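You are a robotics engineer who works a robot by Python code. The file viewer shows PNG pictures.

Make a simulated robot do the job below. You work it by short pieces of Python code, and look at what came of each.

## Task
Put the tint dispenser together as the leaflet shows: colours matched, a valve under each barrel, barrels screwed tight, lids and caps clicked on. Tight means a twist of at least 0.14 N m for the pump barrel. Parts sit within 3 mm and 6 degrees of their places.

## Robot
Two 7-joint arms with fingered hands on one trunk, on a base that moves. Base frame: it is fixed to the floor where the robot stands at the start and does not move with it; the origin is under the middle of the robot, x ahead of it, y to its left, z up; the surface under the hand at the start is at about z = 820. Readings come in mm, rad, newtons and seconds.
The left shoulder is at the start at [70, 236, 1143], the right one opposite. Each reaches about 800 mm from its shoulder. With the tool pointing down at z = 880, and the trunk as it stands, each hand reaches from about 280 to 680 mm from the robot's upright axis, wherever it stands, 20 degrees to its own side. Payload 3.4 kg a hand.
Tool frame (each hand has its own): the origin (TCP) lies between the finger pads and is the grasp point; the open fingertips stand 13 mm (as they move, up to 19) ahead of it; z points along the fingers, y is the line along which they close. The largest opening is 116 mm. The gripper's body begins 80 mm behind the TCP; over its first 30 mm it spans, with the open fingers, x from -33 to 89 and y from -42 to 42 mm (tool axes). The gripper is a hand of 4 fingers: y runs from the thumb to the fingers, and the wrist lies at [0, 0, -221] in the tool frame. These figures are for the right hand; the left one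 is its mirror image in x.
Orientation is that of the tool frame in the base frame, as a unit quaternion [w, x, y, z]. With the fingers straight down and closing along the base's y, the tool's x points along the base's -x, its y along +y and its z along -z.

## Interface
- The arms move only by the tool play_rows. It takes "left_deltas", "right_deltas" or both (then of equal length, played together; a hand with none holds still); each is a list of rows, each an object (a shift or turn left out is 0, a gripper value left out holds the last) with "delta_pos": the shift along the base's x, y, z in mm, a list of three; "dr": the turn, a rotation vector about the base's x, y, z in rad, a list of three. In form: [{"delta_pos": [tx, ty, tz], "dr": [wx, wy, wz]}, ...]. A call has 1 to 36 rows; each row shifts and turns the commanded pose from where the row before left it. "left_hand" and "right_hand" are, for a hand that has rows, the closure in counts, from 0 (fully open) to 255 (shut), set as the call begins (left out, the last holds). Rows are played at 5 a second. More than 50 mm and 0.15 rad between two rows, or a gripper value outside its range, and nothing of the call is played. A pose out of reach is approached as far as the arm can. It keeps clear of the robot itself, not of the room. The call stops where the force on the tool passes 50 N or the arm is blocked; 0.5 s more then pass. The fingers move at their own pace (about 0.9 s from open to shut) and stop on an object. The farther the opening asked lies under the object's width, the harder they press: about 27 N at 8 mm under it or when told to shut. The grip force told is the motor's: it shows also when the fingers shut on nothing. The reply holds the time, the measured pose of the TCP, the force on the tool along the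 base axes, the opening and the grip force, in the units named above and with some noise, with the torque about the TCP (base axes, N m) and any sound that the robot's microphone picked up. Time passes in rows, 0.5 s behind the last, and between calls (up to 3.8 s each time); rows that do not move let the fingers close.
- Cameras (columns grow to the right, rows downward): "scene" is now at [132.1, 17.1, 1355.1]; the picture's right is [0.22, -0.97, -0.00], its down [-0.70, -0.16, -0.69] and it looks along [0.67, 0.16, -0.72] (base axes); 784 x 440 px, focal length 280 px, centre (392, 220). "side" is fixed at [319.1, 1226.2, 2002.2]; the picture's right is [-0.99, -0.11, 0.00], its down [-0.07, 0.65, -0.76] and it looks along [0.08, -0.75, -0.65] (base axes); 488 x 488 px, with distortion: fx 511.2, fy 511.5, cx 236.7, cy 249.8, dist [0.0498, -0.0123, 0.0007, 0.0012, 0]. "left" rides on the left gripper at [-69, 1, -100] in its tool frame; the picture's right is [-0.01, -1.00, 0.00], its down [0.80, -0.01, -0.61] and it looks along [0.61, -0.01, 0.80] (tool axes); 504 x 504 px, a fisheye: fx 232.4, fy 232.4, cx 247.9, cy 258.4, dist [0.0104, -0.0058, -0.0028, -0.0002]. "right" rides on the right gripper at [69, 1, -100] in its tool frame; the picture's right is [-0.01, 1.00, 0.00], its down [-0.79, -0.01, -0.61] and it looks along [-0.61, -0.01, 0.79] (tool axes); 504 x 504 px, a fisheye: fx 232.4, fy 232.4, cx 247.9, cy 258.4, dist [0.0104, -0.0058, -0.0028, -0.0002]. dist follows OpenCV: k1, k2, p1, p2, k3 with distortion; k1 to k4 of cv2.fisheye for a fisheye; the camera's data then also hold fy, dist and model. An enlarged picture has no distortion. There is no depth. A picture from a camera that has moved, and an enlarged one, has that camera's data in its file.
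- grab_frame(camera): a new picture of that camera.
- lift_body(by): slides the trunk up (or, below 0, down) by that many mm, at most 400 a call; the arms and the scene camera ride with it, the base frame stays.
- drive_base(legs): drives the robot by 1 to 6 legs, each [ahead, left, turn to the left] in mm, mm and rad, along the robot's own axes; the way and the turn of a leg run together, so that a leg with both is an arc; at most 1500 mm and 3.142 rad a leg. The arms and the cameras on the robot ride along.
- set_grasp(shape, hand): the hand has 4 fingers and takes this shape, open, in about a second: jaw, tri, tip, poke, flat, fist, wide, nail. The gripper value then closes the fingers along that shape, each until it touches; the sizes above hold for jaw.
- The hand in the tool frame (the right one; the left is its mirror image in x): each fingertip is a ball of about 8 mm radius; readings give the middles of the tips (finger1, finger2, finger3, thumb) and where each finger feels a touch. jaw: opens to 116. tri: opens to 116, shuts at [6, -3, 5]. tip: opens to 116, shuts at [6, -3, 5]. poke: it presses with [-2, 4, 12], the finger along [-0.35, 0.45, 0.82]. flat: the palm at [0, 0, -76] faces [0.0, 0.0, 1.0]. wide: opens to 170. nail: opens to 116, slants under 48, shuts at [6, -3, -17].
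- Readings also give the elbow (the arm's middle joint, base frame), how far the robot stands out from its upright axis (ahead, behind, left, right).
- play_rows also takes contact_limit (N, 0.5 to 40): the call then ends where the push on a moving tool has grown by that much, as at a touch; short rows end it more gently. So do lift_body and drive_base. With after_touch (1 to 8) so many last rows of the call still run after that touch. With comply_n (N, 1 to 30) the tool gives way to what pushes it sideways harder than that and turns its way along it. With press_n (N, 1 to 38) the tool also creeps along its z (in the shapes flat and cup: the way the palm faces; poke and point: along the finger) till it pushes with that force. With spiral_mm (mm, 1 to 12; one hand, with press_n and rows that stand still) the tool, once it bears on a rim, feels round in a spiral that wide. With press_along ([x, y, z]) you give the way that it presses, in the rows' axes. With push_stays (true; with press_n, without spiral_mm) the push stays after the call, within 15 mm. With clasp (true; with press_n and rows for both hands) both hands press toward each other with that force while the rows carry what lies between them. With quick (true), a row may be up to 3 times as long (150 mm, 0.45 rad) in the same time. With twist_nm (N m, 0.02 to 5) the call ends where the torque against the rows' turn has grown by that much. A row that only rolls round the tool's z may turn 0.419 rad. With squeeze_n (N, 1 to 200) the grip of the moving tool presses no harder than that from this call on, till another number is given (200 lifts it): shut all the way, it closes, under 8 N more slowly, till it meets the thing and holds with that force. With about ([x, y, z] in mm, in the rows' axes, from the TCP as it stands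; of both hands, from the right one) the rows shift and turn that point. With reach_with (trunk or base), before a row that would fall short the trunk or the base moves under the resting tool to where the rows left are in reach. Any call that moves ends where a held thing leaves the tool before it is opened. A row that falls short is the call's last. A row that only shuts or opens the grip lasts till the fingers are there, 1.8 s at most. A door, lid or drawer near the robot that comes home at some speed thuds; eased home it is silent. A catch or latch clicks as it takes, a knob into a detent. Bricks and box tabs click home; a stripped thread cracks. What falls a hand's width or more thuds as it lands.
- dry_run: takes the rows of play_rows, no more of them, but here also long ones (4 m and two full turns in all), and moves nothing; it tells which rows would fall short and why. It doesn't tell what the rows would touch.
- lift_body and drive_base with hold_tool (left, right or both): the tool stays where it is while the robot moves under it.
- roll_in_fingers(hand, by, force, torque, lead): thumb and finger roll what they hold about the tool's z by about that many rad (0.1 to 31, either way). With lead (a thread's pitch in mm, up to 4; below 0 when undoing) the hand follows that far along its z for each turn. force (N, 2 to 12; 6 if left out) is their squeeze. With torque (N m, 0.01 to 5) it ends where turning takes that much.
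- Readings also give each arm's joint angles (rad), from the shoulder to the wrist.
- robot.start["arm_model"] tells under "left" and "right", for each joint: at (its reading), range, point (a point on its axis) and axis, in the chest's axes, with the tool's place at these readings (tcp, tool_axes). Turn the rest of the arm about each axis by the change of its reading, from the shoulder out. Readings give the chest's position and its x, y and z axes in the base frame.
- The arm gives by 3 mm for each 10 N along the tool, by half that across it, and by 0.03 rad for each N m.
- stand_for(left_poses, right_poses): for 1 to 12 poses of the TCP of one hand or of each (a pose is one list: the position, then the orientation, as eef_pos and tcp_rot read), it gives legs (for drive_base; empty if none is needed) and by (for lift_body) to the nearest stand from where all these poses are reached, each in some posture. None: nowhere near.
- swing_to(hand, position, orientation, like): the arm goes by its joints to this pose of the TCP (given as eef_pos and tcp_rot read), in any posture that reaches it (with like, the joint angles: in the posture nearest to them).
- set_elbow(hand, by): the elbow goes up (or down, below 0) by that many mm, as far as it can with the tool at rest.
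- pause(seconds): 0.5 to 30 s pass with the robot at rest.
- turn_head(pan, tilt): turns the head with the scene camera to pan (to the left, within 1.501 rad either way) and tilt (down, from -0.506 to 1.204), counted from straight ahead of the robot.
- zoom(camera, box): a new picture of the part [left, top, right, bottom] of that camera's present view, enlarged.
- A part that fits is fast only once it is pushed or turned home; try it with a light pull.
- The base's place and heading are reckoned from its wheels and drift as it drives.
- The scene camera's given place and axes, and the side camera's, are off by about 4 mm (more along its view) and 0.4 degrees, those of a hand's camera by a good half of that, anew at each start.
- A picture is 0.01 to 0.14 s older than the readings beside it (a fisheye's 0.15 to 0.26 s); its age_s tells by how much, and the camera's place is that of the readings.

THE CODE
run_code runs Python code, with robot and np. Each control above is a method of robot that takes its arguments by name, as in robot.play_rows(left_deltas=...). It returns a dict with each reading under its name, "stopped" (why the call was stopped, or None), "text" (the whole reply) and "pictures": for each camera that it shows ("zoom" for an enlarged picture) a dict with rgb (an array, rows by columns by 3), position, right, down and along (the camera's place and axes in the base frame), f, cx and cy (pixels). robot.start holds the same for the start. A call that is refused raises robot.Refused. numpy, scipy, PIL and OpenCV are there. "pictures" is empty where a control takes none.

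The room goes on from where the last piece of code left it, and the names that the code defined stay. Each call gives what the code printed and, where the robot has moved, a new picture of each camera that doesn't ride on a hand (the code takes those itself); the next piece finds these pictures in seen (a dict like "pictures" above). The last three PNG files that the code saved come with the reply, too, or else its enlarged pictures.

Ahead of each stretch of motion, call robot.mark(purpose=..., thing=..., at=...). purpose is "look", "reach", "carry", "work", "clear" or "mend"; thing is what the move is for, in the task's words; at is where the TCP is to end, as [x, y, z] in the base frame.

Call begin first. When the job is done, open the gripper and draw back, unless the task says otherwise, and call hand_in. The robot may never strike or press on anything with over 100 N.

Request:
begin()

```text
The code runs in /workdir/runs/start0.
t: 0.0
left_eef_pos: [507.1, 223.6, 1030.4]
left_tcp_rot: [-0.001, 0.0, 1.0, 0.0]
left_wrist_force: [-0.1, -0.2, 0.6]
left_wrist_torque: [0.01, 0.01, 0.04]
left_opening: 115.8
left_finger_force: 0.0
left_shape: jaw
left_fingertips: [[-19.3, 65.9, 5.9], [19.4, 65.5, 5.4], [19.3, -66.1, 4.3], [-18.6, -65.9, 5.5]]
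left_joint angles: [1.541, 0.773, -1.196, 1.576, -1.592, 1.925, -0.777]
left_elbow: [284.6, 408.3, 1149.3]
right_eef_pos: [330.3, -479.1, 1045.2]
right_tcp_rot: [-0.001, 0.0, 1.0, 0.0]
right_wrist_force: [-0.4, -1.2, 0.2]
right_wrist_torque: [-0.02, 0.01, 0.02]
right_opening: 116.0
right_finger_force: 0.0
right_shape: jaw
right_fingertips: [[18.9, 65.2, 4.6], [-18.9, 65.6, 4.6], [-18.9, -66.4, 4.8], [19.0, -65.7, 5.2]]
right_joint angles: [0.67, 2.011, -0.52, 1.936, -1.182, 1.625, 1.696]
right_elbow: [23.4, -489.5, 1238.9]
trunk travel left (down, up): [-650.0, 290.0]
robot x, y, heading: [0.6, -4.5, -0.004]
stands out: [602.0, 263.0, 481.0, 559.0]
chest position: [1.9, -0.6, 1143.6]
chest axes: [[1.0, 0.0, -0.0021], [0.0, 1.0, 0.0007], [0.0021, -0.0007, 1.0]]
head pan, tilt: [0.225, 0.806]
at 0 s; pictures: scene, side
```

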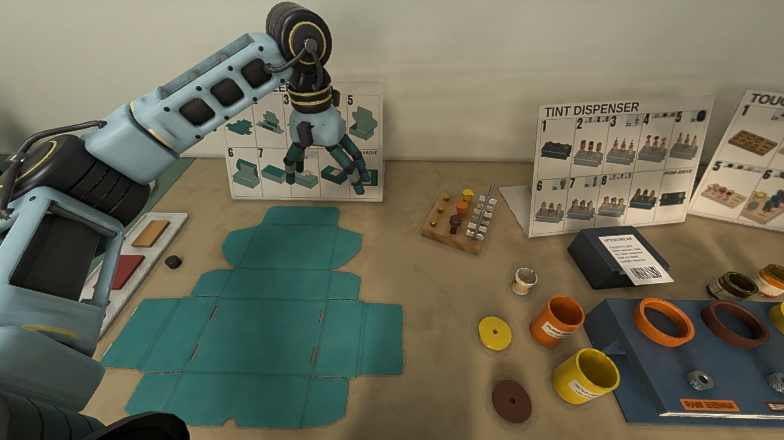

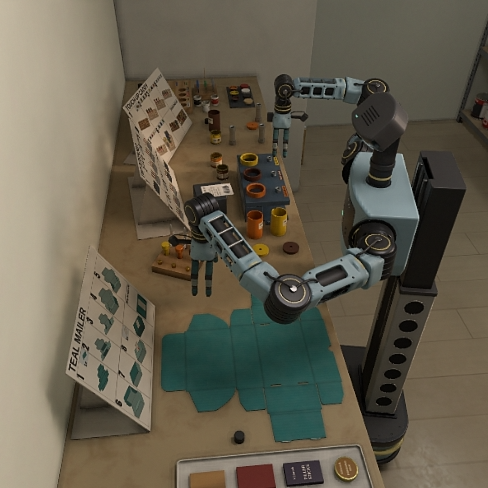

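```python
from PIL import Image
import numpy as np, cv2
print(robot.start.keys())
print(robot.start['arm_model'])
def save(p,name):
    Image.fromarray(p['rgb']).save(name)
r=robot.zoom(camera='scene',box=[520,85,720,245]); p=r['pictures']['zoom']; print({k:v for k,v in p.items() if k!='rgb'}, p['rgb'].shape); save(p,'a.png')
r=robot.zoom(camera='scene',box=[410,170,530,270]); save(r['pictures']['zoom'],'b.png')
r=robot.zoom(camera='scene',box=[460,250,784,440]); save(r['pictures']['zoom'],'c.png')
```

```text
dict_keys(['stopped', 'text', 't', 'left_eef_pos', 'left_tcp_rot', 'left_wrist_force', 'left_wrist_torque', 'left_opening', 'left_finger_force', 'left_shape', 'left_fingertips', 'left_joint angles', 'left_elbow', 'right_eef_pos', 'right_tcp_rot', 'right_wrist_force', 'right_wrist_torque', 'right_opening', 'right_finger_force', 'right_shape', 'right_fingertips', 'right_joint angles', 'right_elbow', 'trunk travel left (down, up)', 'robot x, y, heading', 'stands out', 'chest position', 'chest axes', 'head pan, tilt', 'pictures', 'arm_model'])
{'left': {'at': [1.54113, 0.77388, -1.19555, 1.57586, -1.59191, 1.92457, -0.77632], 'range': [[-1.15192, 2.96706], [-0.40143, 2.56563], [-2.56563, 2.56563], [0.03491, 2.51327], [-2.86234, 2.86234], [-2.00713, 2.00713], [-3.00197, 3.00197]], 'point': [[67.6, 170.0, 0.1], [67.6, 236.9, 0.1], [126.2, 294.3, -1.6], [282.0, 409.0, 4.5], [366.4, 364.0, 37.9], [501.9, 226.0, 110.0], [502.0, 225.9, 55.0]], 'axis': [[0.0, -1.0, 0.0007], [0.0275, 0.0007, 0.9996], [-0.7149, -0.6989, 0.0202], [0.2305, -0.2628, -0.9369], [-0.6565, 0.6687, -0.349], [0.7132, 0.7009, 0.0015], [-0.0029, 0.0009, 1.0]], 'slides': [False, False, False, False, False, False, False], 'tcp': [502.5, 225.8, -111.5], 'tool_axes': [[-1.0, -0.0004, -0.0029], [-0.0004, 1.0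, -0.0009], [0.0029, -0.0009, -1.0]]}, 'right': {'at': [0.67056, 2.01044, -0.52011, 1.93505, -1.18194, 1.62543, 1.69629], 'range': [[-1.15192, 2.96706], [-0.40143, 2.56563], [-2.56563, 2.56563], [0.03491, 2.51327], [-2.86234, 2.86234], [-2.00713, 2.00713], [-3.00197, 3.00197]], 'point': [[67.6, -168.3, 0.4], [67.6, -235.2, 0.4], [45.8, -309.5, 27.8], [22.5, -488.7, 97.1], [121.4, -503.0, 113.5], [325.9, -477.3, 125.5], [326.0, -477.3, 70.5]], 'axis': [[0.0, -1.0, 0.0007], [-0.7822, -0.0005, -0.6231], [-0.2652, -0.9046, 0.3336], [-0.1005, 0.37, 0.9236], [0.9905, 0.1248, 0.0578], [-0.1249, 0.9922, -0.0006], [0.0032, -0.0002, -1.0]], 'slides': [False, False, False, False, False, False, False], 'tcp': [326.6, -477.3, -95.9], 'tool_axes': [[-1.0, 0.0002, -0.0032], [0.0002, 1.0, -0.0002], [0.0032, -0.0002, -1.0]]}}
{'position': array([ 132.1,   17.1, 1355.1]), 'right': array([ 0.2233, -0.9747, -0.0012]), 'down': array([-0.7044, -0.1606, -0.6914]), 'along': array([ 0.6737,  0.1553, -0.7225]), 'f': 769.7, 'cx': -235.0, 'cy': 371.2, 'age_s': 0.045} (440, 784, 3)
at 0 s; pictures: a.png, b.png, c.png
```

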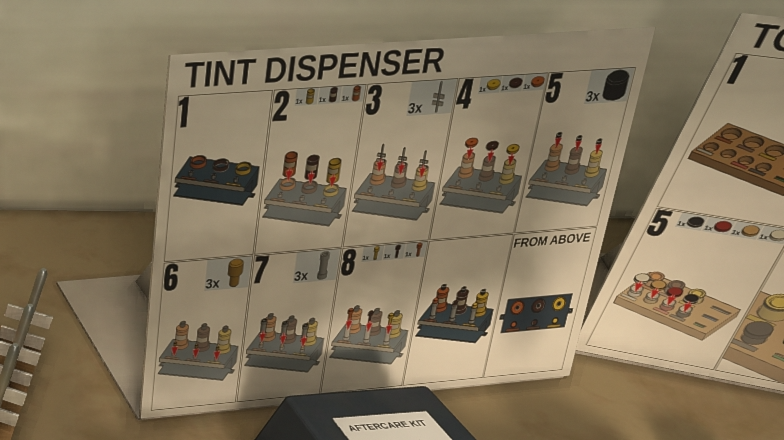

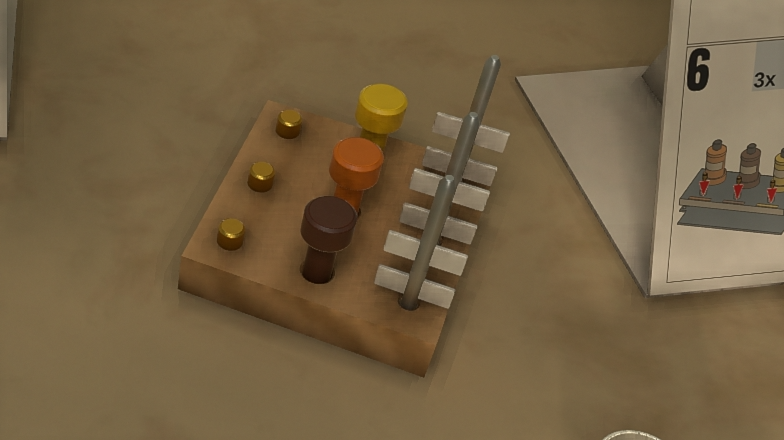

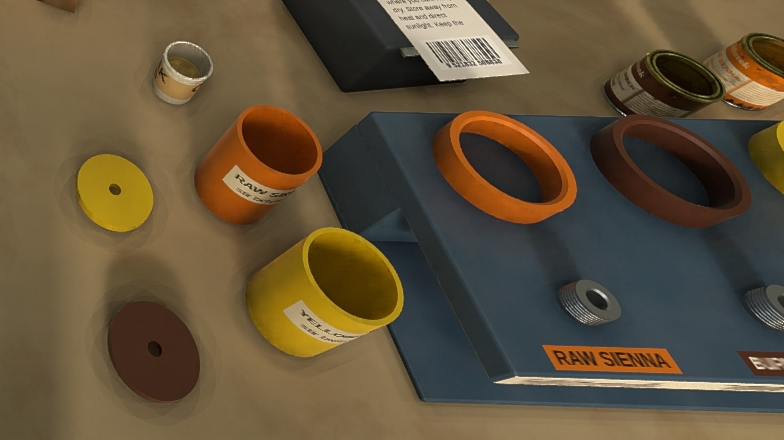

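```python
r=robot.zoom(camera='scene',box=[535,108,645,170]); save(r['pictures']['zoom'],'a.png')
r=robot.zoom(camera='scene',box=[605,108,715,170]); save(r['pictures']['zoom'],'b.png')
r=robot.zoom(camera='scene',box=[528,170,638,232]); save(r['pictures']['zoom'],'c.png')
```

```text
at 0 s; pictures: a.png, b.png, c.png
```

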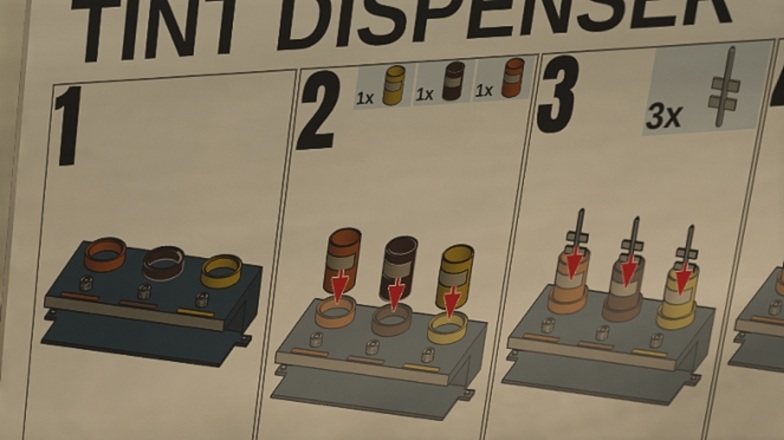

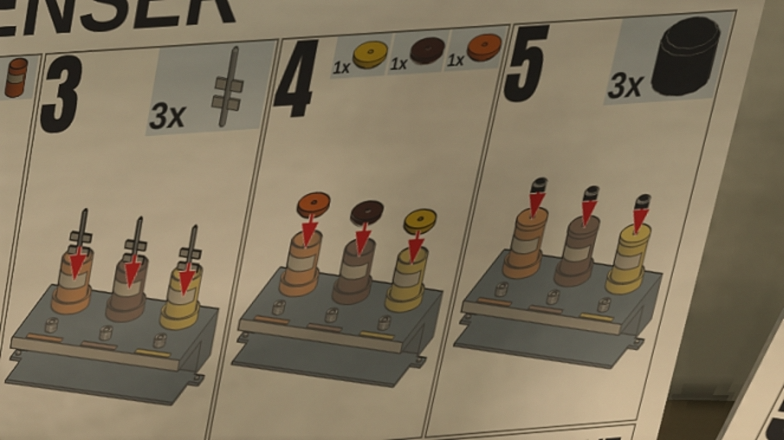

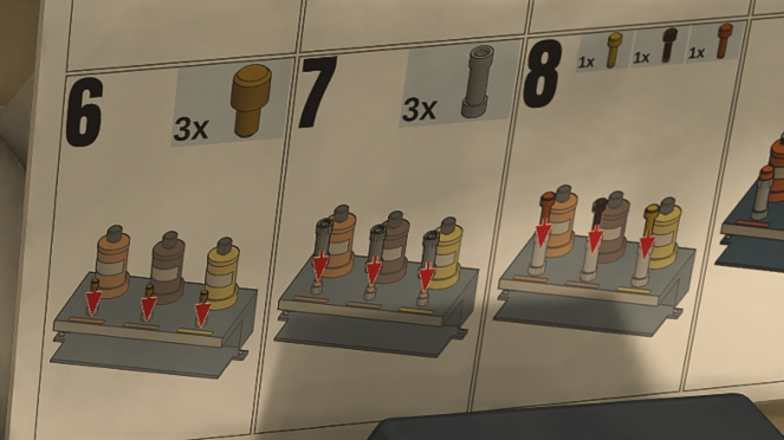

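```python
r=robot.zoom(camera='scene',box=[610,165,700,220]); save(r['pictures']['zoom'],'a.png')
r=robot.zoom(camera='side',box=[170,70,300,200]); save(r['pictures']['zoom'],'b.png')
r=robot.zoom(camera='side',box=[180,140,310,270]); save(r['pictures']['zoom'],'c.png')
print(r['pictures']['zoom']['rgb'].shape)
```

```text
(488, 488, 3)
at 0 s; pictures: a.png, b.png, c.png
```

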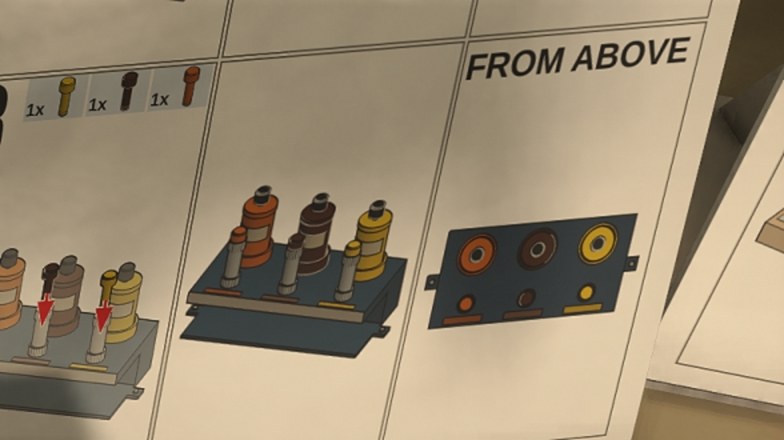

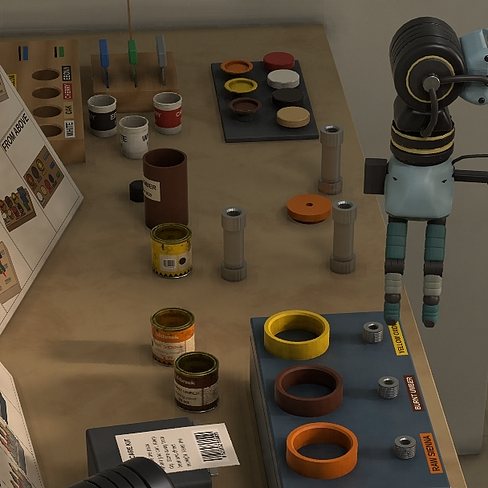

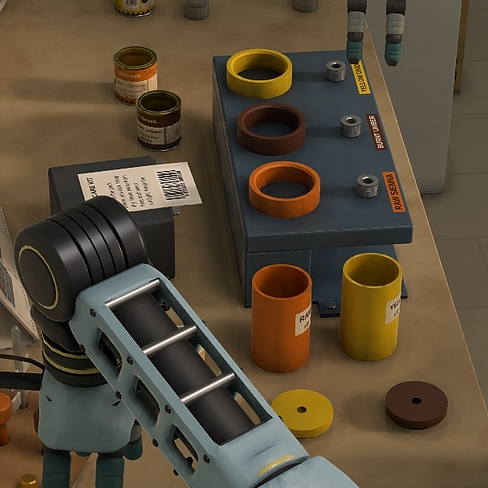

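```python
S0=robot.start['pictures']['scene']; SIDE=robot.start['pictures']['side']
print({k:v for k,v in SIDE.items() if k!='rgb'})
Z0={}
for n,b in dict(rack=[410,170,530,270],cap=[140,230,210,290],left=[460,250,640,440],base=[570,270,784,440],rackwide=[400,160,560,320]).items():
    Z0[n]=robot.zoom(camera='scene',box=b)['pictures']['zoom']
save(Z0['cap'],'a.png')
robot.mark(purpose='look',thing='tint dispenser parts',at=[330,-479,1045])
r=robot.turn_head(pan=-0.85,tilt=0.85)
print(r['text'])
```

```text
{'position': array([ 319.1, 1226.2, 2002.2]), 'right': array([-0.9941, -0.1081,  0.    ]), 'down': array([-0.0706,  0.649 , -0.7575]), 'along': array([ 0.0819, -0.753 , -0.6529]), 'f': 511.2, 'cx': 236.7, 'cy': 249.8, 'fy': 511.5, 'dist': array([ 0.0498, -0.0123,  0.0007,  0.0012,  0.    ]), 'model': 'radial', 'age_s': 0.061}
t: 1.7
left_eef_pos: [507.0, 223.5, 1030.0]
left_tcp_rot: [-0.001, 0.0, 1.0, 0.001]
left_wrist_force: [-0.6, 2.1, -0.3]
left_wrist_torque: [0.03, -0.03, -0.01]
left_opening: 115.8
left_finger_force: 0.1
left_shape: jaw
left_fingertips: [[-19.3, 65.9, 5.9], [19.4, 65.5, 5.4], [19.3, -66.1, 4.3], [-18.6, -65.9, 5.5]]
left_joint angles: [1.541, 0.773, -1.196, 1.576, -1.592, 1.925, -0.777]
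left_elbow: [287.6, 407.0, 1145.8]
right_eef_pos: [330.3, -479.2, 1045.4]
right_tcp_rot: [-0.001, 0.0, 1.0, 0.0]
right_wrist_force: [-0.2, 0.4, 0.6]
right_wrist_torque: [-0.02, 0.0, -0.01]
right_opening: 116.0
right_finger_force: 0.1
right_shape: jaw
right_fingertips: [[18.9, 65.2, 4.6], [-18.9, 65.6, 4.6], [-18.9, -66.4, 4.8], [19.0, -65.7, 5.2]]
right_joint angles: [0.668, 2.009, -0.518, 1.934, -1.182, 1.628, 1.696]
right_elbow: [23.4, -489.5, 1238.9]
trunk travel left (down, up): [-650.0, 290.0]
robot x, y, heading: [0.6, -4.5, -0.004]
stands out: [603.0, 263.0, 481.0, 560.0]
chest position: [1.9, -0.7, 1143.6]
chest axes: [[1.0, 0.0, -0.0021], [0.0, 1.0, 0.0008], [0.0021, -0.0008, 1.0]]
head pan, tilt: [-0.848, 0.85]
at 2 s; pictures: scene, side, a.png
```

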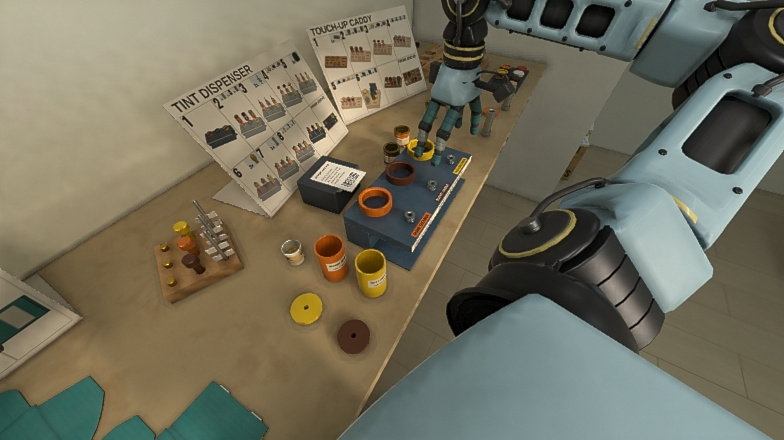

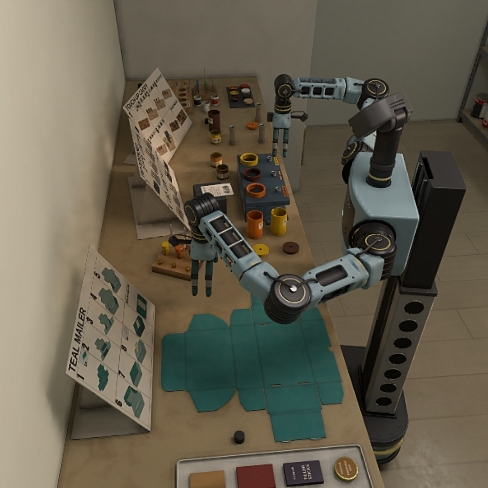

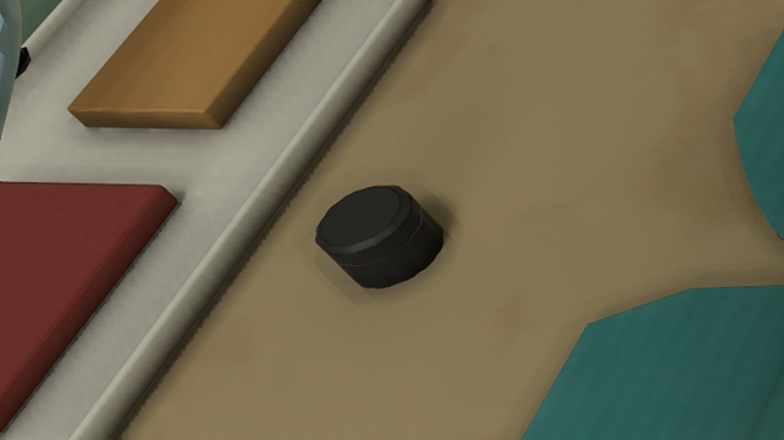

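```python
from scipy.spatial.transform import Rotation as Rot
from scipy.optimize import least_squares
def ray(p,u,v):
    f=p['f']; fy=p.get('fy',f)
    m=p.get('model',None)
    if m is None:
        x=(u-p['cx'])/f; y=(v-p['cy'])/fy
    else:
        K=np.array([[f,0,p['cx']],[0,fy,p['cy']],[0,0,1.]])
        pts=np.array([[[u,v]]],float)
        if m=='radial':
            x,y=cv2.undistortPoints(pts,K,np.array(p['dist'],float))[0,0]
        else:
            x,y=cv2.fisheye.undistortPoints(pts,K,np.array(p['dist'],float))[0,0]
    d=np.array(p['along'])+x*np.array(p['right'])+y*np.array(p['down'])
    return np.array(p['position'],float),d/np.linalg.norm(d)
def onz(p,u,v,z):
    o,d=ray(p,u,v); return o+d*(z-o[2])/d[2]
def proj(p,X):
    X=np.atleast_2d(np.array(X,float))-np.array(p['position'])
    c=np.stack([X@np.array(p['right']),X@np.array(p['down']),X@np.array(p['along'])],1)
    f=p['f']; fy=p.get('fy',f); m=p.get('model',None)
    K=np.array([[f,0,p['cx']],[0,fy,p['cy']],[0,0,1.]])
    if m is None:
        return np.stack([f*c[:,0]/c[:,2]+p['cx'],fy*c[:,1]/c[:,2]+p['cy']],1)
    if m=='radial':
        return cv2.projectPoints(c.reshape(-1,1,3),np.zeros(3),np.zeros(3),K,np.array(p['dist'],float))[0][:,0]
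    return cv2.fisheye.projectPoints(c.reshape(-1,1,3),np.zeros(3),np.zeros(3),K,np.array(p['dist'],float))[0][:,0]
def tri(*obs):
    A=np.zeros((3,3)); b=np.zeros(3); R=[]
    for p,u,v in obs:
        o,d=ray(p,u,v); M=np.eye(3)-np.outer(d,d); A+=M; b+=M@o; R.append((o,M))
    X=np.linalg.solve(A,b)
    return X.round(1),[round(float(np.linalg.norm(M@(X-o))),1) for o,M in R]
def grab(c): return robot.grab_frame(camera=c)['pictures'][c]
def zoom(c,b): return robot.zoom(camera=c,box=[float(x) for x in b])['pictures']['zoom']
S1=seen['scene']
R0=grab('right'); L0=grab('left')
print({k:v for k,v in R0.items() if k!='rgb'})
save(R0,'a.png'); save(L0,'b.png')
Z1={}
Z1['far']=zoom('scene',[400,40,560,150]); save(Z1['far'],'c.png')
```

```text
{'position': array([ 261. , -478.2, 1146.1]), 'right': array([0.0094, 1.    , 0.0017]), 'down': array([ 0.7962, -0.0085,  0.605 ]), 'along': array([ 0.605 , -0.0044, -0.7963]), 'f': 232.4, 'cx': 247.9, 'cy': 258.4, 'fy': 232.4, 'dist': array([ 0.0104, -0.0058, -0.0028, -0.0002]), 'model': 'fisheye', 'age_s': 0.169}
at 2 s; pictures: a.png, b.png, c.png
```

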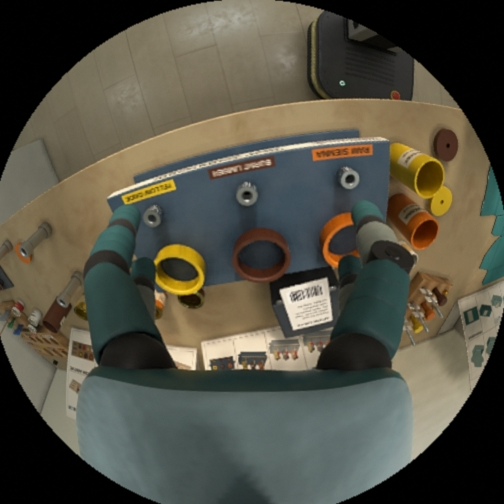

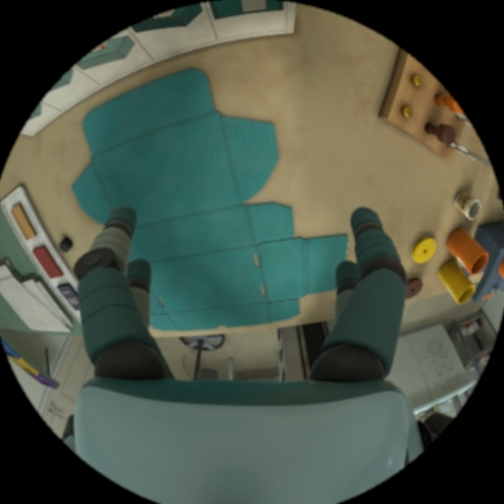

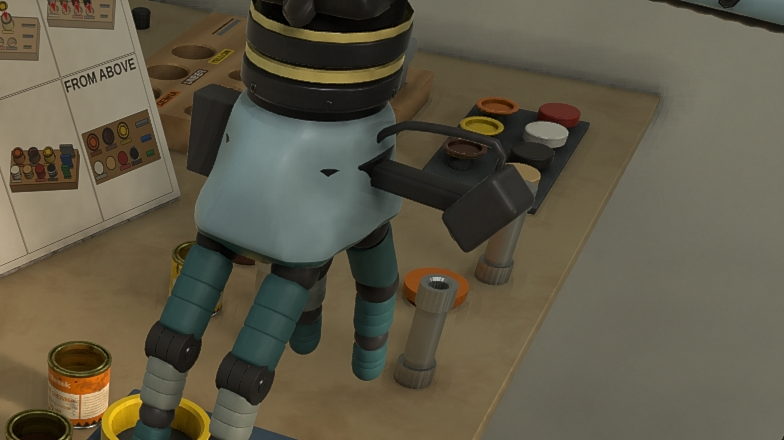

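```python
Z1['cap3']=zoom('scene',[405,25,465,65]); save(Z1['cap3'],'a.png')
Z1['sideA']=zoom('side',[150,65,232,147]); save(Z1['sideA'],'b.png')
Z1['rl']=zoom('right',[0,210,130,380]); save(Z1['rl'],'c.png')
```

```text
at 2 s; pictures: a.png, b.png, c.png
```

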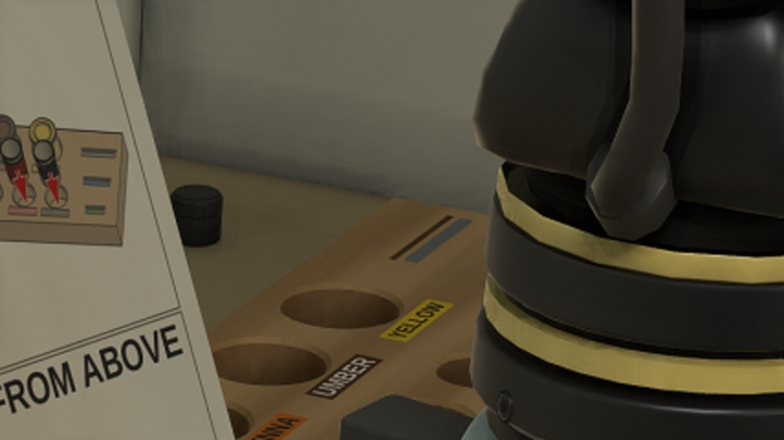

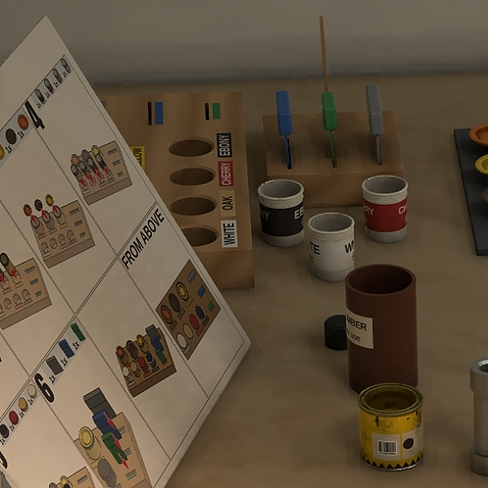

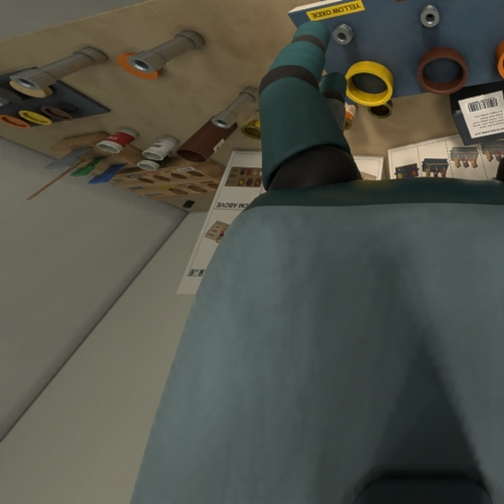

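```python
print('cap1',onz(Z0['cap'],365,218,836), tri((Z0['cap'],365,218),(SIDE,239,435)))
print('cap3',onz(Z1['cap3'],196,194,836))
print('cap2',onz(Z1['sideA'],338,321,836))
print('brown can top',onz(Z1['sideA'],381,279,905),'bottom',onz(Z1['sideA'],383,380,820))
for n,(u,v) in dict(edge1=(360,415),edge2=(432,280),edge3=(520,90),corner=(545,64),wall1=(30,275),wall2=(220,168)).items(): print(n,onz(S1,u,v,820).round())
for n,(u,v) in dict(edge1=(385,488),edge2=(340,345),edge3=(300,215),corner=(257,77),wall=(58,488),wall2=(125,80)).items(): print(n,onz(SIDE,u,v,820).round())
Z1['base']=zoom('scene',[330,130,490,280]); save(Z1['base'],'a.png')
Z1['left']=zoom('scene',[270,225,420,365]); save(Z1['left'],'b.png')
Z1['rack']=zoom('scene',[145,190,255,310]); save(Z1['rack'],'c.png')
```

```text
cap1 [383.95060731 587.68731117 836.        ] (array([381.9, 577. , 845.7]), [2.6, 2.6])
cap3 [ 1158.67614499 -1466.30388254   836.        ]
cap2 [  719.59195286 -1085.89066454   836.        ]
brown can top [  672.81687861 -1025.0619831    905.        ] bottom [  672.64298336 -1018.00020736   820.        ]
edge1 [182. -72. 820.]
edge2 [ 237. -339.  820.]
edge3 [  491. -1324.   820.]
corner [  524. -1680.   820.]
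wall1 [892. 223. 820.]
wall2 [ 939. -224.  820.]
edge1 [ 42. 652. 820.]
edge2 [124. 251. 820.]
edge3 [ 248. -367.  820.]
corner [  516. -1669.   820.]
wall [783. 732. 820.]
wall2 [ 1261. -1542.   820.]
at 2 s; pictures: a.png, b.png, c.png
```

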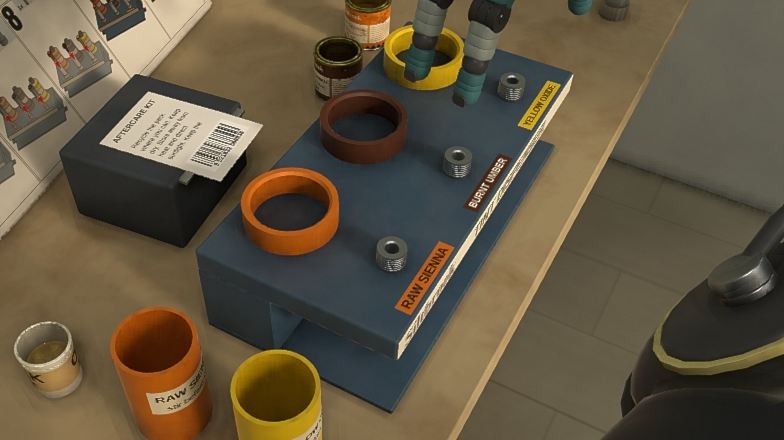

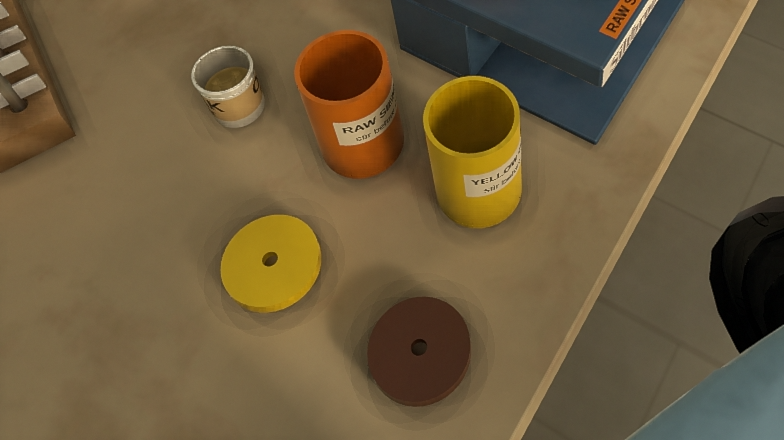

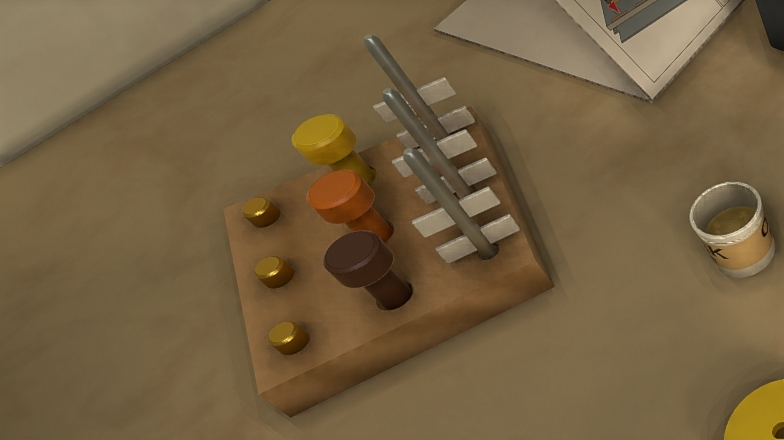

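```python
print('cap3',tri((Z1['cap3'],197,215),(Z1['rl'],188,204)))
Z1['rb']=zoom('right',[130,130,400,320]); save(Z1['rb'],'a.png')
Z1['sb']=zoom('side',[225,140,307,222]); save(Z1['sb'],'b.png')
Z1['ic']=zoom('scene',[270,35,340,110]); save(Z1['ic'],'c.png')
```

```text
cap3 (array([ 1155.7, -1460.8,   824.4]), [4.5, 4.5])
at 2 s; pictures: a.png, b.png, c.png
```

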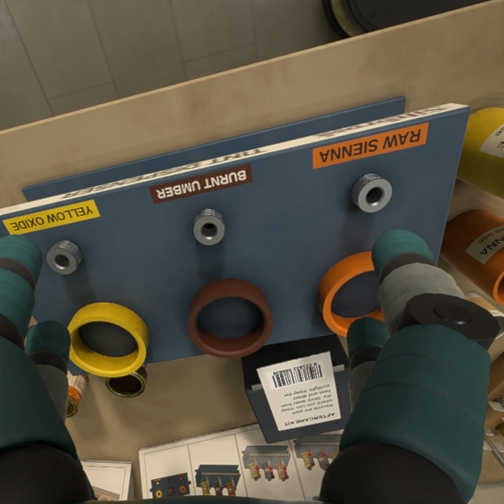

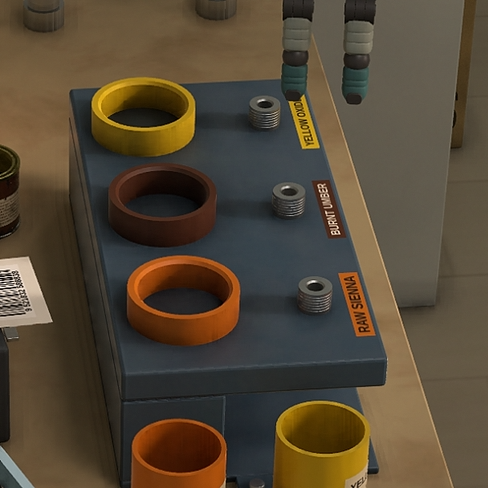

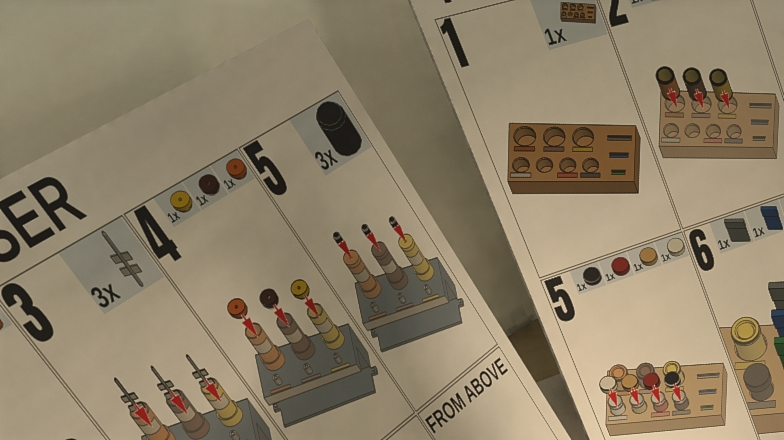

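```python
B=Z1['base'];RB=Z1['rb'];SB=Z1['sb']
print('spO',tri((B,392,247),(RB,374,193),(SB,315,284)))
print('spB',tri((B,458,156),(RB,209,229),(SB,289,191)))
print('spY',tri((B,512,81),(RB,62,260),(SB,264,103)))
print('spO',tri((B,392,247),(RB,374,193)),tri((B,458,156),(RB,209,229)),tri((B,512,81),(RB,62,260)))
print('rO',tri((B,290,202),(SB,183,287)))
print('rB',tri((B,363,118),(SB,162,193),(RB,230,322)),tri((B,363,118),(RB,230,322)))
print('rY',tri((SB,143,104),(RB,106,345)))
Z1['sl']=zoom('side',[232,192,314,274]); save(Z1['sl'],'a.png')
Z1['rr']=zoom('right',[370,110,490,270]); save(Z1['rr'],'b.png')
Z1['lr']=zoom('left',[370,30,500,190]); save(Z1['lr'],'c.png')
```

```text
spO (array([ 332.2, -375.3,  929.6]), [0.9, 7.3, 7.2])
spB (array([ 354.1, -481.2,  929.9]), [0.7, 7.0, 7.3])
spY (array([ 377. , -589.4,  928.9]), [1.6, 7.8, 7.9])
spO (array([ 328.4, -374.2,  929.4]), [3.6, 3.6]) (array([ 349. , -478.9,  932.3]), [3.0, 3.0]) (array([ 368.2, -580.5,  936.8]), [2.8, 2.8])
rO (array([ 419.1, -362.1,  930.2]), [3.1, 3.1])
rB (array([ 436.3, -465.8,  930.3]), [1.9, 8.0, 9.7]) (array([ 429.8, -463.1,  932.4]), [5.3, 5.3])
rY (array([ 459.9, -574.4,  928.9]), [8.5, 8.5])
at 2 s; pictures: a.png, b.png, c.png
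```

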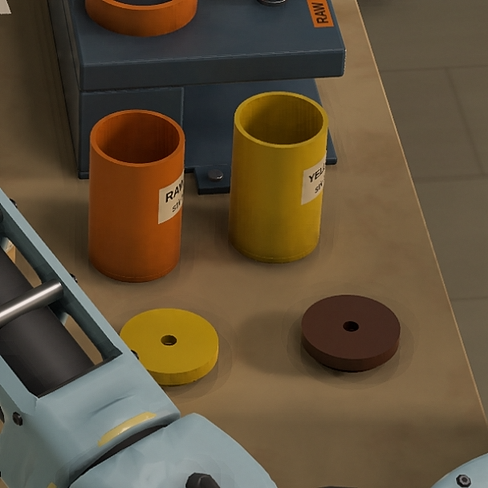

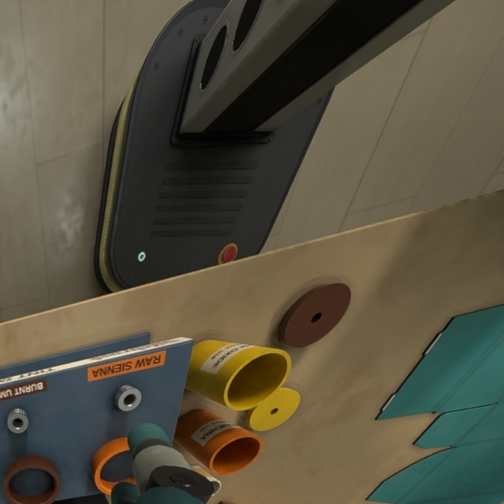

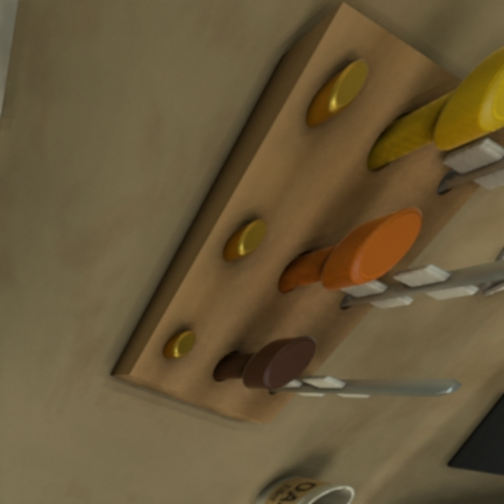

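```python
LF=Z1['left'];SL=Z1['sl'];RR=Z1['rr'];LR=Z1['lr'];RK=Z1['rack']
TH=0.2
def uv(X): 
    X=np.array(X,float); return np.array([np.cos(TH)*X[0]+np.sin(TH)*X[1],-np.sin(TH)*X[0]+np.cos(TH)*X[1],X[2]]).round(1)
def pr(n,t): print(n,t,'uv',uv(t[0]))
pr('canO',tri((LF,342,65),(SL,138,138),(RR,236,454)))
pr('canY',tri((LF,472,116),(SL,282,119),(RR,257,376)))
pr('lidY',tri((LF,270,259),(SL,169,340),(RR,275,411)))
pr('lidB',tri((LF,419,347),(SL,351,326),(RR,317,317)))
pr('v1',tri((RK,287,335),(LR,183,343)))
pr('v2',tri((RK,272,268),(LR,254,236)))
pr('v3',tri((RK,260,208),(LR,352,86)))
pr('plB',tri((RK,354,253),(LR,293,360)))
pr('plO',tri((RK,336,190),(LR,391,246)))
pr('st1',tri((RK,409,152),(LR,458,386)))
pr('st1base',tri((RK,487,252),(LR,274,388)))
Z1['sr']=zoom('side',[195,88,277,170]); save(Z1['sr'],'a.png')
Z1['rl2']=zoom('right',[0,215,100,335]); save(Z1['rl2'],'b.png')
Z1['far2']=zoom('scene',[440,80,540,145]); save(Z1['far2'],'c.png')
```

```text
canO (array([ 404.9, -220. ,  912. ]), [1.9, 6.6, 8.4]) uv [ 353.1 -296.1  912. ]
canY (array([ 319.8, -248.4,  911.8]), [2.7, 7.5, 8.9]) uv [ 264.1 -307.   911.8]
lidY (array([ 377.7, -124.4,  838.2]), [1.8, 6.1, 6.5]) uv [ 345.5 -197.   838.2]
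lidB (array([ 272.4, -149.1,  838.4]), [2.6, 5.7, 5.3]) uv [ 237.3 -200.2  838.4]
v1 (array([604.9,  23.7, 858.9]), [3.5, 3.5]) uv [597.6 -96.9 858.9]
v2 (array([653.4,  11.6, 860.5]), [3.2, 3.2]) uv [ 642.7 -118.4  860.5]
v3 (array([ 7.015e+02, -6.000e-01,  8.609e+02]), [3.1, 3.1]) uv [ 687.4 -140.   860.9]
plB (array([593.8, -25.8, 894.2]), [2.6, 2.6]) uv [ 576.8 -143.3  894.2]
plO (array([641. , -37.3, 895.6]), [2.9, 2.9]) uv [ 620.8 -163.9  895.6]
st1 (array([581.6, -74.2, 942.4]), [3.4, 3.4]) uv [ 555.3 -188.3  942.4]
st1base (array([580.4, -72.3, 851.8]), [4.7, 4.7]) uv [ 554.5 -186.2  851.8]
at 2 s; pictures: a.png, b.png, c.png
```

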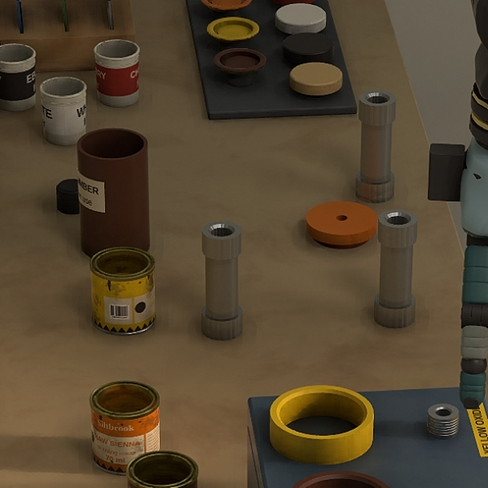

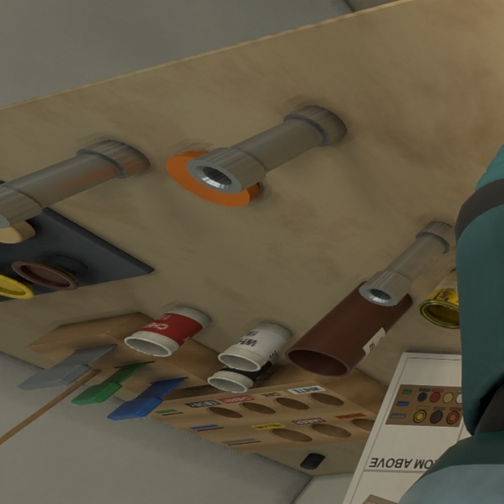

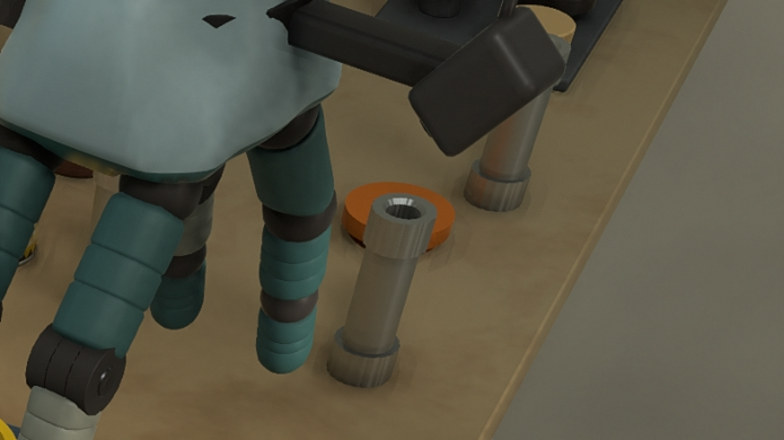

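```python
SR=Z1['sr'];RL=Z1['rl2'];F2=Z1['far2']
pr('bar1',tri((SR,397,219),(RL,214,179),(F2,402,208)))
pr('bar2',tri((SR,221,230),(RL,380,296)))
pr('canB',tri((SR,112,144),(RL,322,361)))
pr('bar3',(onz(SR,377,98,912),))
pr('lidO',(onz(SR,342,217,838),))
pr('cap2',(onz(SR,70,186,842),))
pr('cap3',tri((Z1['cap3'],197,215),(RL,313,461)))
def Rdown(yaw):  # tool down; yaw=0 is the start orientation
    return Rot.from_euler('z',yaw)*Rot.from_quat([0,1,0,0])
def q_(R): 
    x,y,z,w=R.as_quat(); return [float(w),float(x),float(y),float(z)]
def R_(q): return Rot.from_quat([q[1],q[2],q[3],q[0]])
def pose(p,R): return [float(x) for x in p]+q_(R)
Lp=[pose([701,0,860],Rdown(0)),pose([678,-98,1000],Rdown(0)),pose([419,-360,1120],Rdown(0)),pose([458,-572,1120],Rdown(0)),pose([372,-585,940],Rdown(0)),pose([272,-149,835],Rdown(0))]
Rp=[pose([673,-1025,900],Rdown(0)),pose([720,-1086,835],Rdown(0)),pose([330,-375,1000],Rdown(0))]
for a in (dict(left_poses=Lp),dict(right_poses=Rp),dict(left_poses=Lp,right_poses=Rp),dict(right_poses=[pose([1156,-1461,835],Rdown(0))])):
    try:
        r=robot.stand_for(**a); print(r if r is None else {k:v for k,v in r.items() if k!='pictures'})
    except Exception as e: print('E',e)
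```

```text
bar1 (array([ 437.6, -931.6,  895.6]), [3.3, 5.7, 2.4]) uv [  243.8 -1000.    895.6]
bar2 (array([ 569.4, -886.2,  899.9]), [5.3, 5.3]) uv [ 382.  -981.7  899.9]
canB (array([  672.5, -1013.7,   903.8]), [5.4, 5.4]) uv [  457.7 -1127.1   903.8]
bar3 (array([  468.15376292, -1115.28721501,   912.        ]),) uv [  237.2 -1186.1   912. ]
lidO (array([  489.75391877, -1050.06335587,   838.        ]),) uv [  271.4 -1126.4   838. ]
cap2 (array([  717.45867456, -1072.53715599,   842.        ]),) uv [  490.1 -1193.7   842. ]
cap3 (array([ 1143.7, -1444.4,   829.8]), [5.2, 5.2]) uv [  833.9 -1642.8   829.8]
{'stopped': None, 'text': 'legs: [[150.0, -300.0, 0.0], [0.0, 0.0, -0.524]]\nby: 200.0', 'legs': [[150.0, -300.0, 0.0], [0.0, 0.0, -0.524]], 'by': 200.0}
{'stopped': None, 'text': 'legs: [[225.0, -600.0, 0.0], [0.0, 0.0, 0.524]]\nby: 0.0', 'legs': [[225.0, -600.0, 0.0], [0.0, 0.0, 0.524]], 'by': 0.0}
{'stopped': None, 'text': 'legs: None\nby: None', 'legs': None, 'by': None}
{'stopped': None, 'text': 'legs: None\nby: None', 'legs': None, 'by': None}
at 2 s; pictures: scene, side
```

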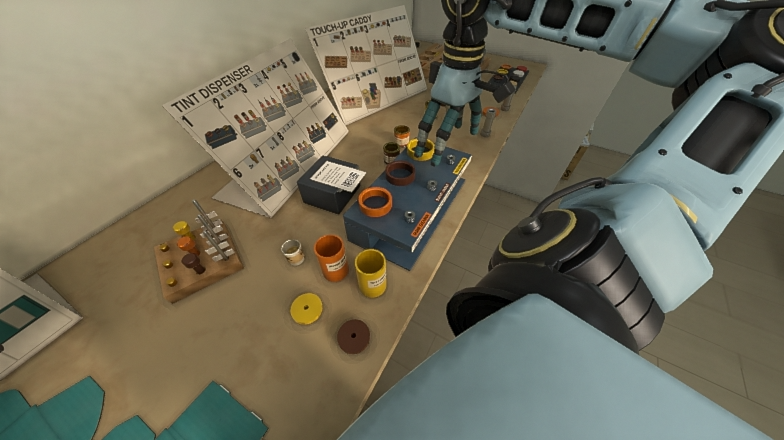

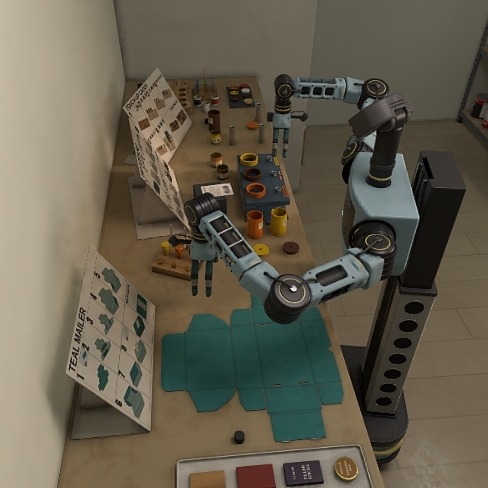

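```python
AM=robot.start['arm_model']
def fk(h,q,allpts=False):
    m=AM[h]; R=np.eye(3); t=np.zeros(3); pts=[]
    for i in range(7):
        a=np.array(m['axis'][i]); a=a/np.linalg.norm(a); p=np.array(m['point'][i])
        pts.append(R@p+t)
        Ri=Rot.from_rotvec(a*(q[i]-m['at'][i])).as_matrix()
        t=R@(p-Ri@p)+t; R=R@Ri
    P=R@np.array(m['tcp'])+t; Rt=R@np.array(m['tool_axes']).T
    return (P,Rt,np.array(pts)) if allpts else (P,Rt)
def ik(h,P,Rm,q0=None,w=0.02):
    m=AM[h]; rg=np.array(m['range']); q0=np.array(m['at'] if q0 is None else q0)
    def res(q):
        p,R=fk(h,q)
        return np.r_[(p-P)/10,Rot.from_matrix(R@Rm.T).as_rotvec()*30,w*(q-q0)]
    s=least_squares(res,np.clip(q0,rg[:,0]+.04,rg[:,1]-.04),bounds=(rg[:,0]+.03,rg[:,1]-.03),max_nfev=60)
    return s.x,np.linalg.norm(s.fun[:6])
def xy(u,v,z=None):
    p=[np.cos(TH)*u-np.sin(TH)*v,np.sin(TH)*u+np.cos(TH)*v]
    return np.array(p+([z] if z is not None else []))
def tochest(P,yaw,st):  # st=(x,y,heading,lift)
    Rz=Rot.from_euler('z',-st[2]); 
    return Rz.apply(np.array(P,float)-[st[0],st[1],1143.6+st[3]]),(Rz*Rdown(yaw)).as_matrix()
def emul(h,st,poses,cur):
    # dry run of poses seen from another stand
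    P=np.array(cur[h+'_eef_pos']); R=R_(cur[h+'_tcp_rot']); rows=[]
    cp=np.array(cur['chest position']); hd=cur['robot x, y, heading'][2]
    for X,yaw in poses:
        p,Rm=tochest(X,yaw,st); p=Rot.from_euler('z',hd).apply(p)+cp; Rn=Rot.from_euler('z',hd)*Rot.from_matrix(Rm)
        rows.append(dict(delta_pos=(p-P).tolist(),dr=(Rn*R.inv()).as_rotvec().tolist())); P,R=p,Rn
    return robot.dry_run(**{h+'_deltas':rows})['text']
cur=robot.start
pts=dict(v3=(687,-140,858),st3=(645,-232,1000),st1=(555,-188,932),rY=(333,-650,1125),rO=(333,-432,1125),rOlow=(333,-432,990),sO=(250,-432,935),sOh=(250,-432,1085),sY=(250,-650,935),lidB=(237,-200,833),canY=(264,-307,895))
for (u,v,hd,lf) in [(20,-230,-60,130),(20,-230,-45,130),(0,-200,-45,130),(20,-180,-45,130),(30,-200,-35,130)]:
    st=(*xy(u,v),TH+np.radians(hd),lf); out=[]
    for n,p in pts.items():
        P,Rm=tochest(xy(*p),st[2],st); q,e=ik('left',P,Rm)
        out.append(f"{n}:{P.round().astype(int).tolist()} e{e:.1f} el{q[3]:.1f} w{q[5]:.2f}")
    print((u,v,hd,lf),*out,sep='\n   ')
```

```text
(20, -230, -60, 130)
   v3:[256, 623, -416] e0.0 el1.4 w0.87
   st3:[314, 540, -274] e0.0 el1.8 w1.37
   st1:[231, 484, -342] e0.0 el2.2 w1.06
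   rY:[520, 61, -149] e0.0 el1.3 w1.80
   rO:[331, 170, -149] e0.0 el2.3 w1.83
   rOlow:[331, 170, -284] e0.0 el2.3 w1.59
   sO:[290, 98, -339] e0.0 el2.3 w1.60
   sOh:[290, 98, -189] e0.0 el2.4 w1.79
   sY:[479, -11, -339] e0.0 el1.3 w1.52
   lidB:[83, 203, -441] e2.6 el2.5 w1.24
   canY:[189, 173, -379] e3.0 el2.5 w1.49
(20, -230, -45, 130)
   v3:[408, 535, -416] e0.0 el1.3 w1.10
   st3:[443, 441, -274] e0.0 el1.7 w1.47
   st1:[349, 408, -342] e0.0 el2.0 w1.21
   rY:[518, -76, -149] e0.0 el0.8 w1.76
   rO:[364, 78, -149] e0.0 el2.1 w1.85
   rOlow:[364, 78, -284] e0.0 el2.1 w1.61
   sO:[305, 20, -339] e0.0 el2.1 w1.51
   sOh:[305, 20, -189] e0.0 el2.2 w1.81
   sY:[460, -134, -339] e0.0 el0.8 w1.47
   lidB:[132, 175, -441] e0.5 el2.5 w1.37
   canY:[227, 118, -379] e0.0 el2.4 w1.56
(0, -200, -45, 130)
   v3:[443, 528, -416] e0.0 el1.2 w1.14
   st3:[479, 433, -274] e0.0 el1.5 w1.51
   st1:[384, 401, -342] e0.0 el1.9 w1.25
   rY:[554, -83, -149] e0.7 el0.4 w1.66
   rO:[400, 71, -149] e0.0 el1.9 w1.86
   rOlow:[400, 71, -284] e0.0 el1.9 w1.63
   sO:[341, 13, -339] e0.0 el1.9 w1.44
   sOh:[341, 13, -189] e0.0 el2.0 w1.81
   sY:[495, -141, -339] e1.3 el0.6 w1.40
   lidB:[168, 168, -441] e0.0 el2.5 w1.36
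   canY:[262, 111, -379] e0.0 el2.3 w1.53
(20, -180, -45, 130)
   v3:[443, 500, -416] e0.0 el1.3 w1.15
   st3:[479, 405, -274] e0.0 el1.6 w1.51
   st1:[384, 373, -342] e0.0 el2.0 w1.27
   rY:[554, -111, -149] e2.2 el0.5 w1.63
   rO:[400, 43, -149] e0.0 el1.9 w1.84
   rOlow:[400, 43, -284] e0.0 el1.9 w1.58
   sO:[341, -16, -339] e0.0 el1.9 w1.58
   sOh:[341, -16, -189] e0.0 el1.9 w1.75
   sY:[495, -170, -339] e3.2 el0.7 w1.37
   lidB:[168, 139, -441] e0.0 el2.4 w1.40
   canY:[262, 83, -379] e0.0 el2.3 w1.58
(30, -200, -35, 130)
   v3:[504, 426, -416] e0.0 el1.2 w1.27
   st3:[522, 327, -274] e0.0 el1.5 w1.58
   st1:[423, 311, -342] e0.0 el1.9 w1.37
   rY:[506, -195, -149] e4.9 el0.7 w1.55
   rO:[381, -16, -149] e0.0 el1.8 w1.79
   rOlow:[381, -16, -284] e0.0 el1.8 w1.59
   sO:[313, -64, -339] e0.0 el1.8 w1.54
   sOh:[313, -64, -189] e0.0 el1.9 w1.80
   sY:[438, -242, -339] e6.2 el0.9 w1.36
   lidB:[170, 119, -441] e0.0 el2.4 w1.44
   canY:[253, 47, -379] e0.0 el2.2 w1.55
at 2 s; pictures: none, as the robot has not moved
```

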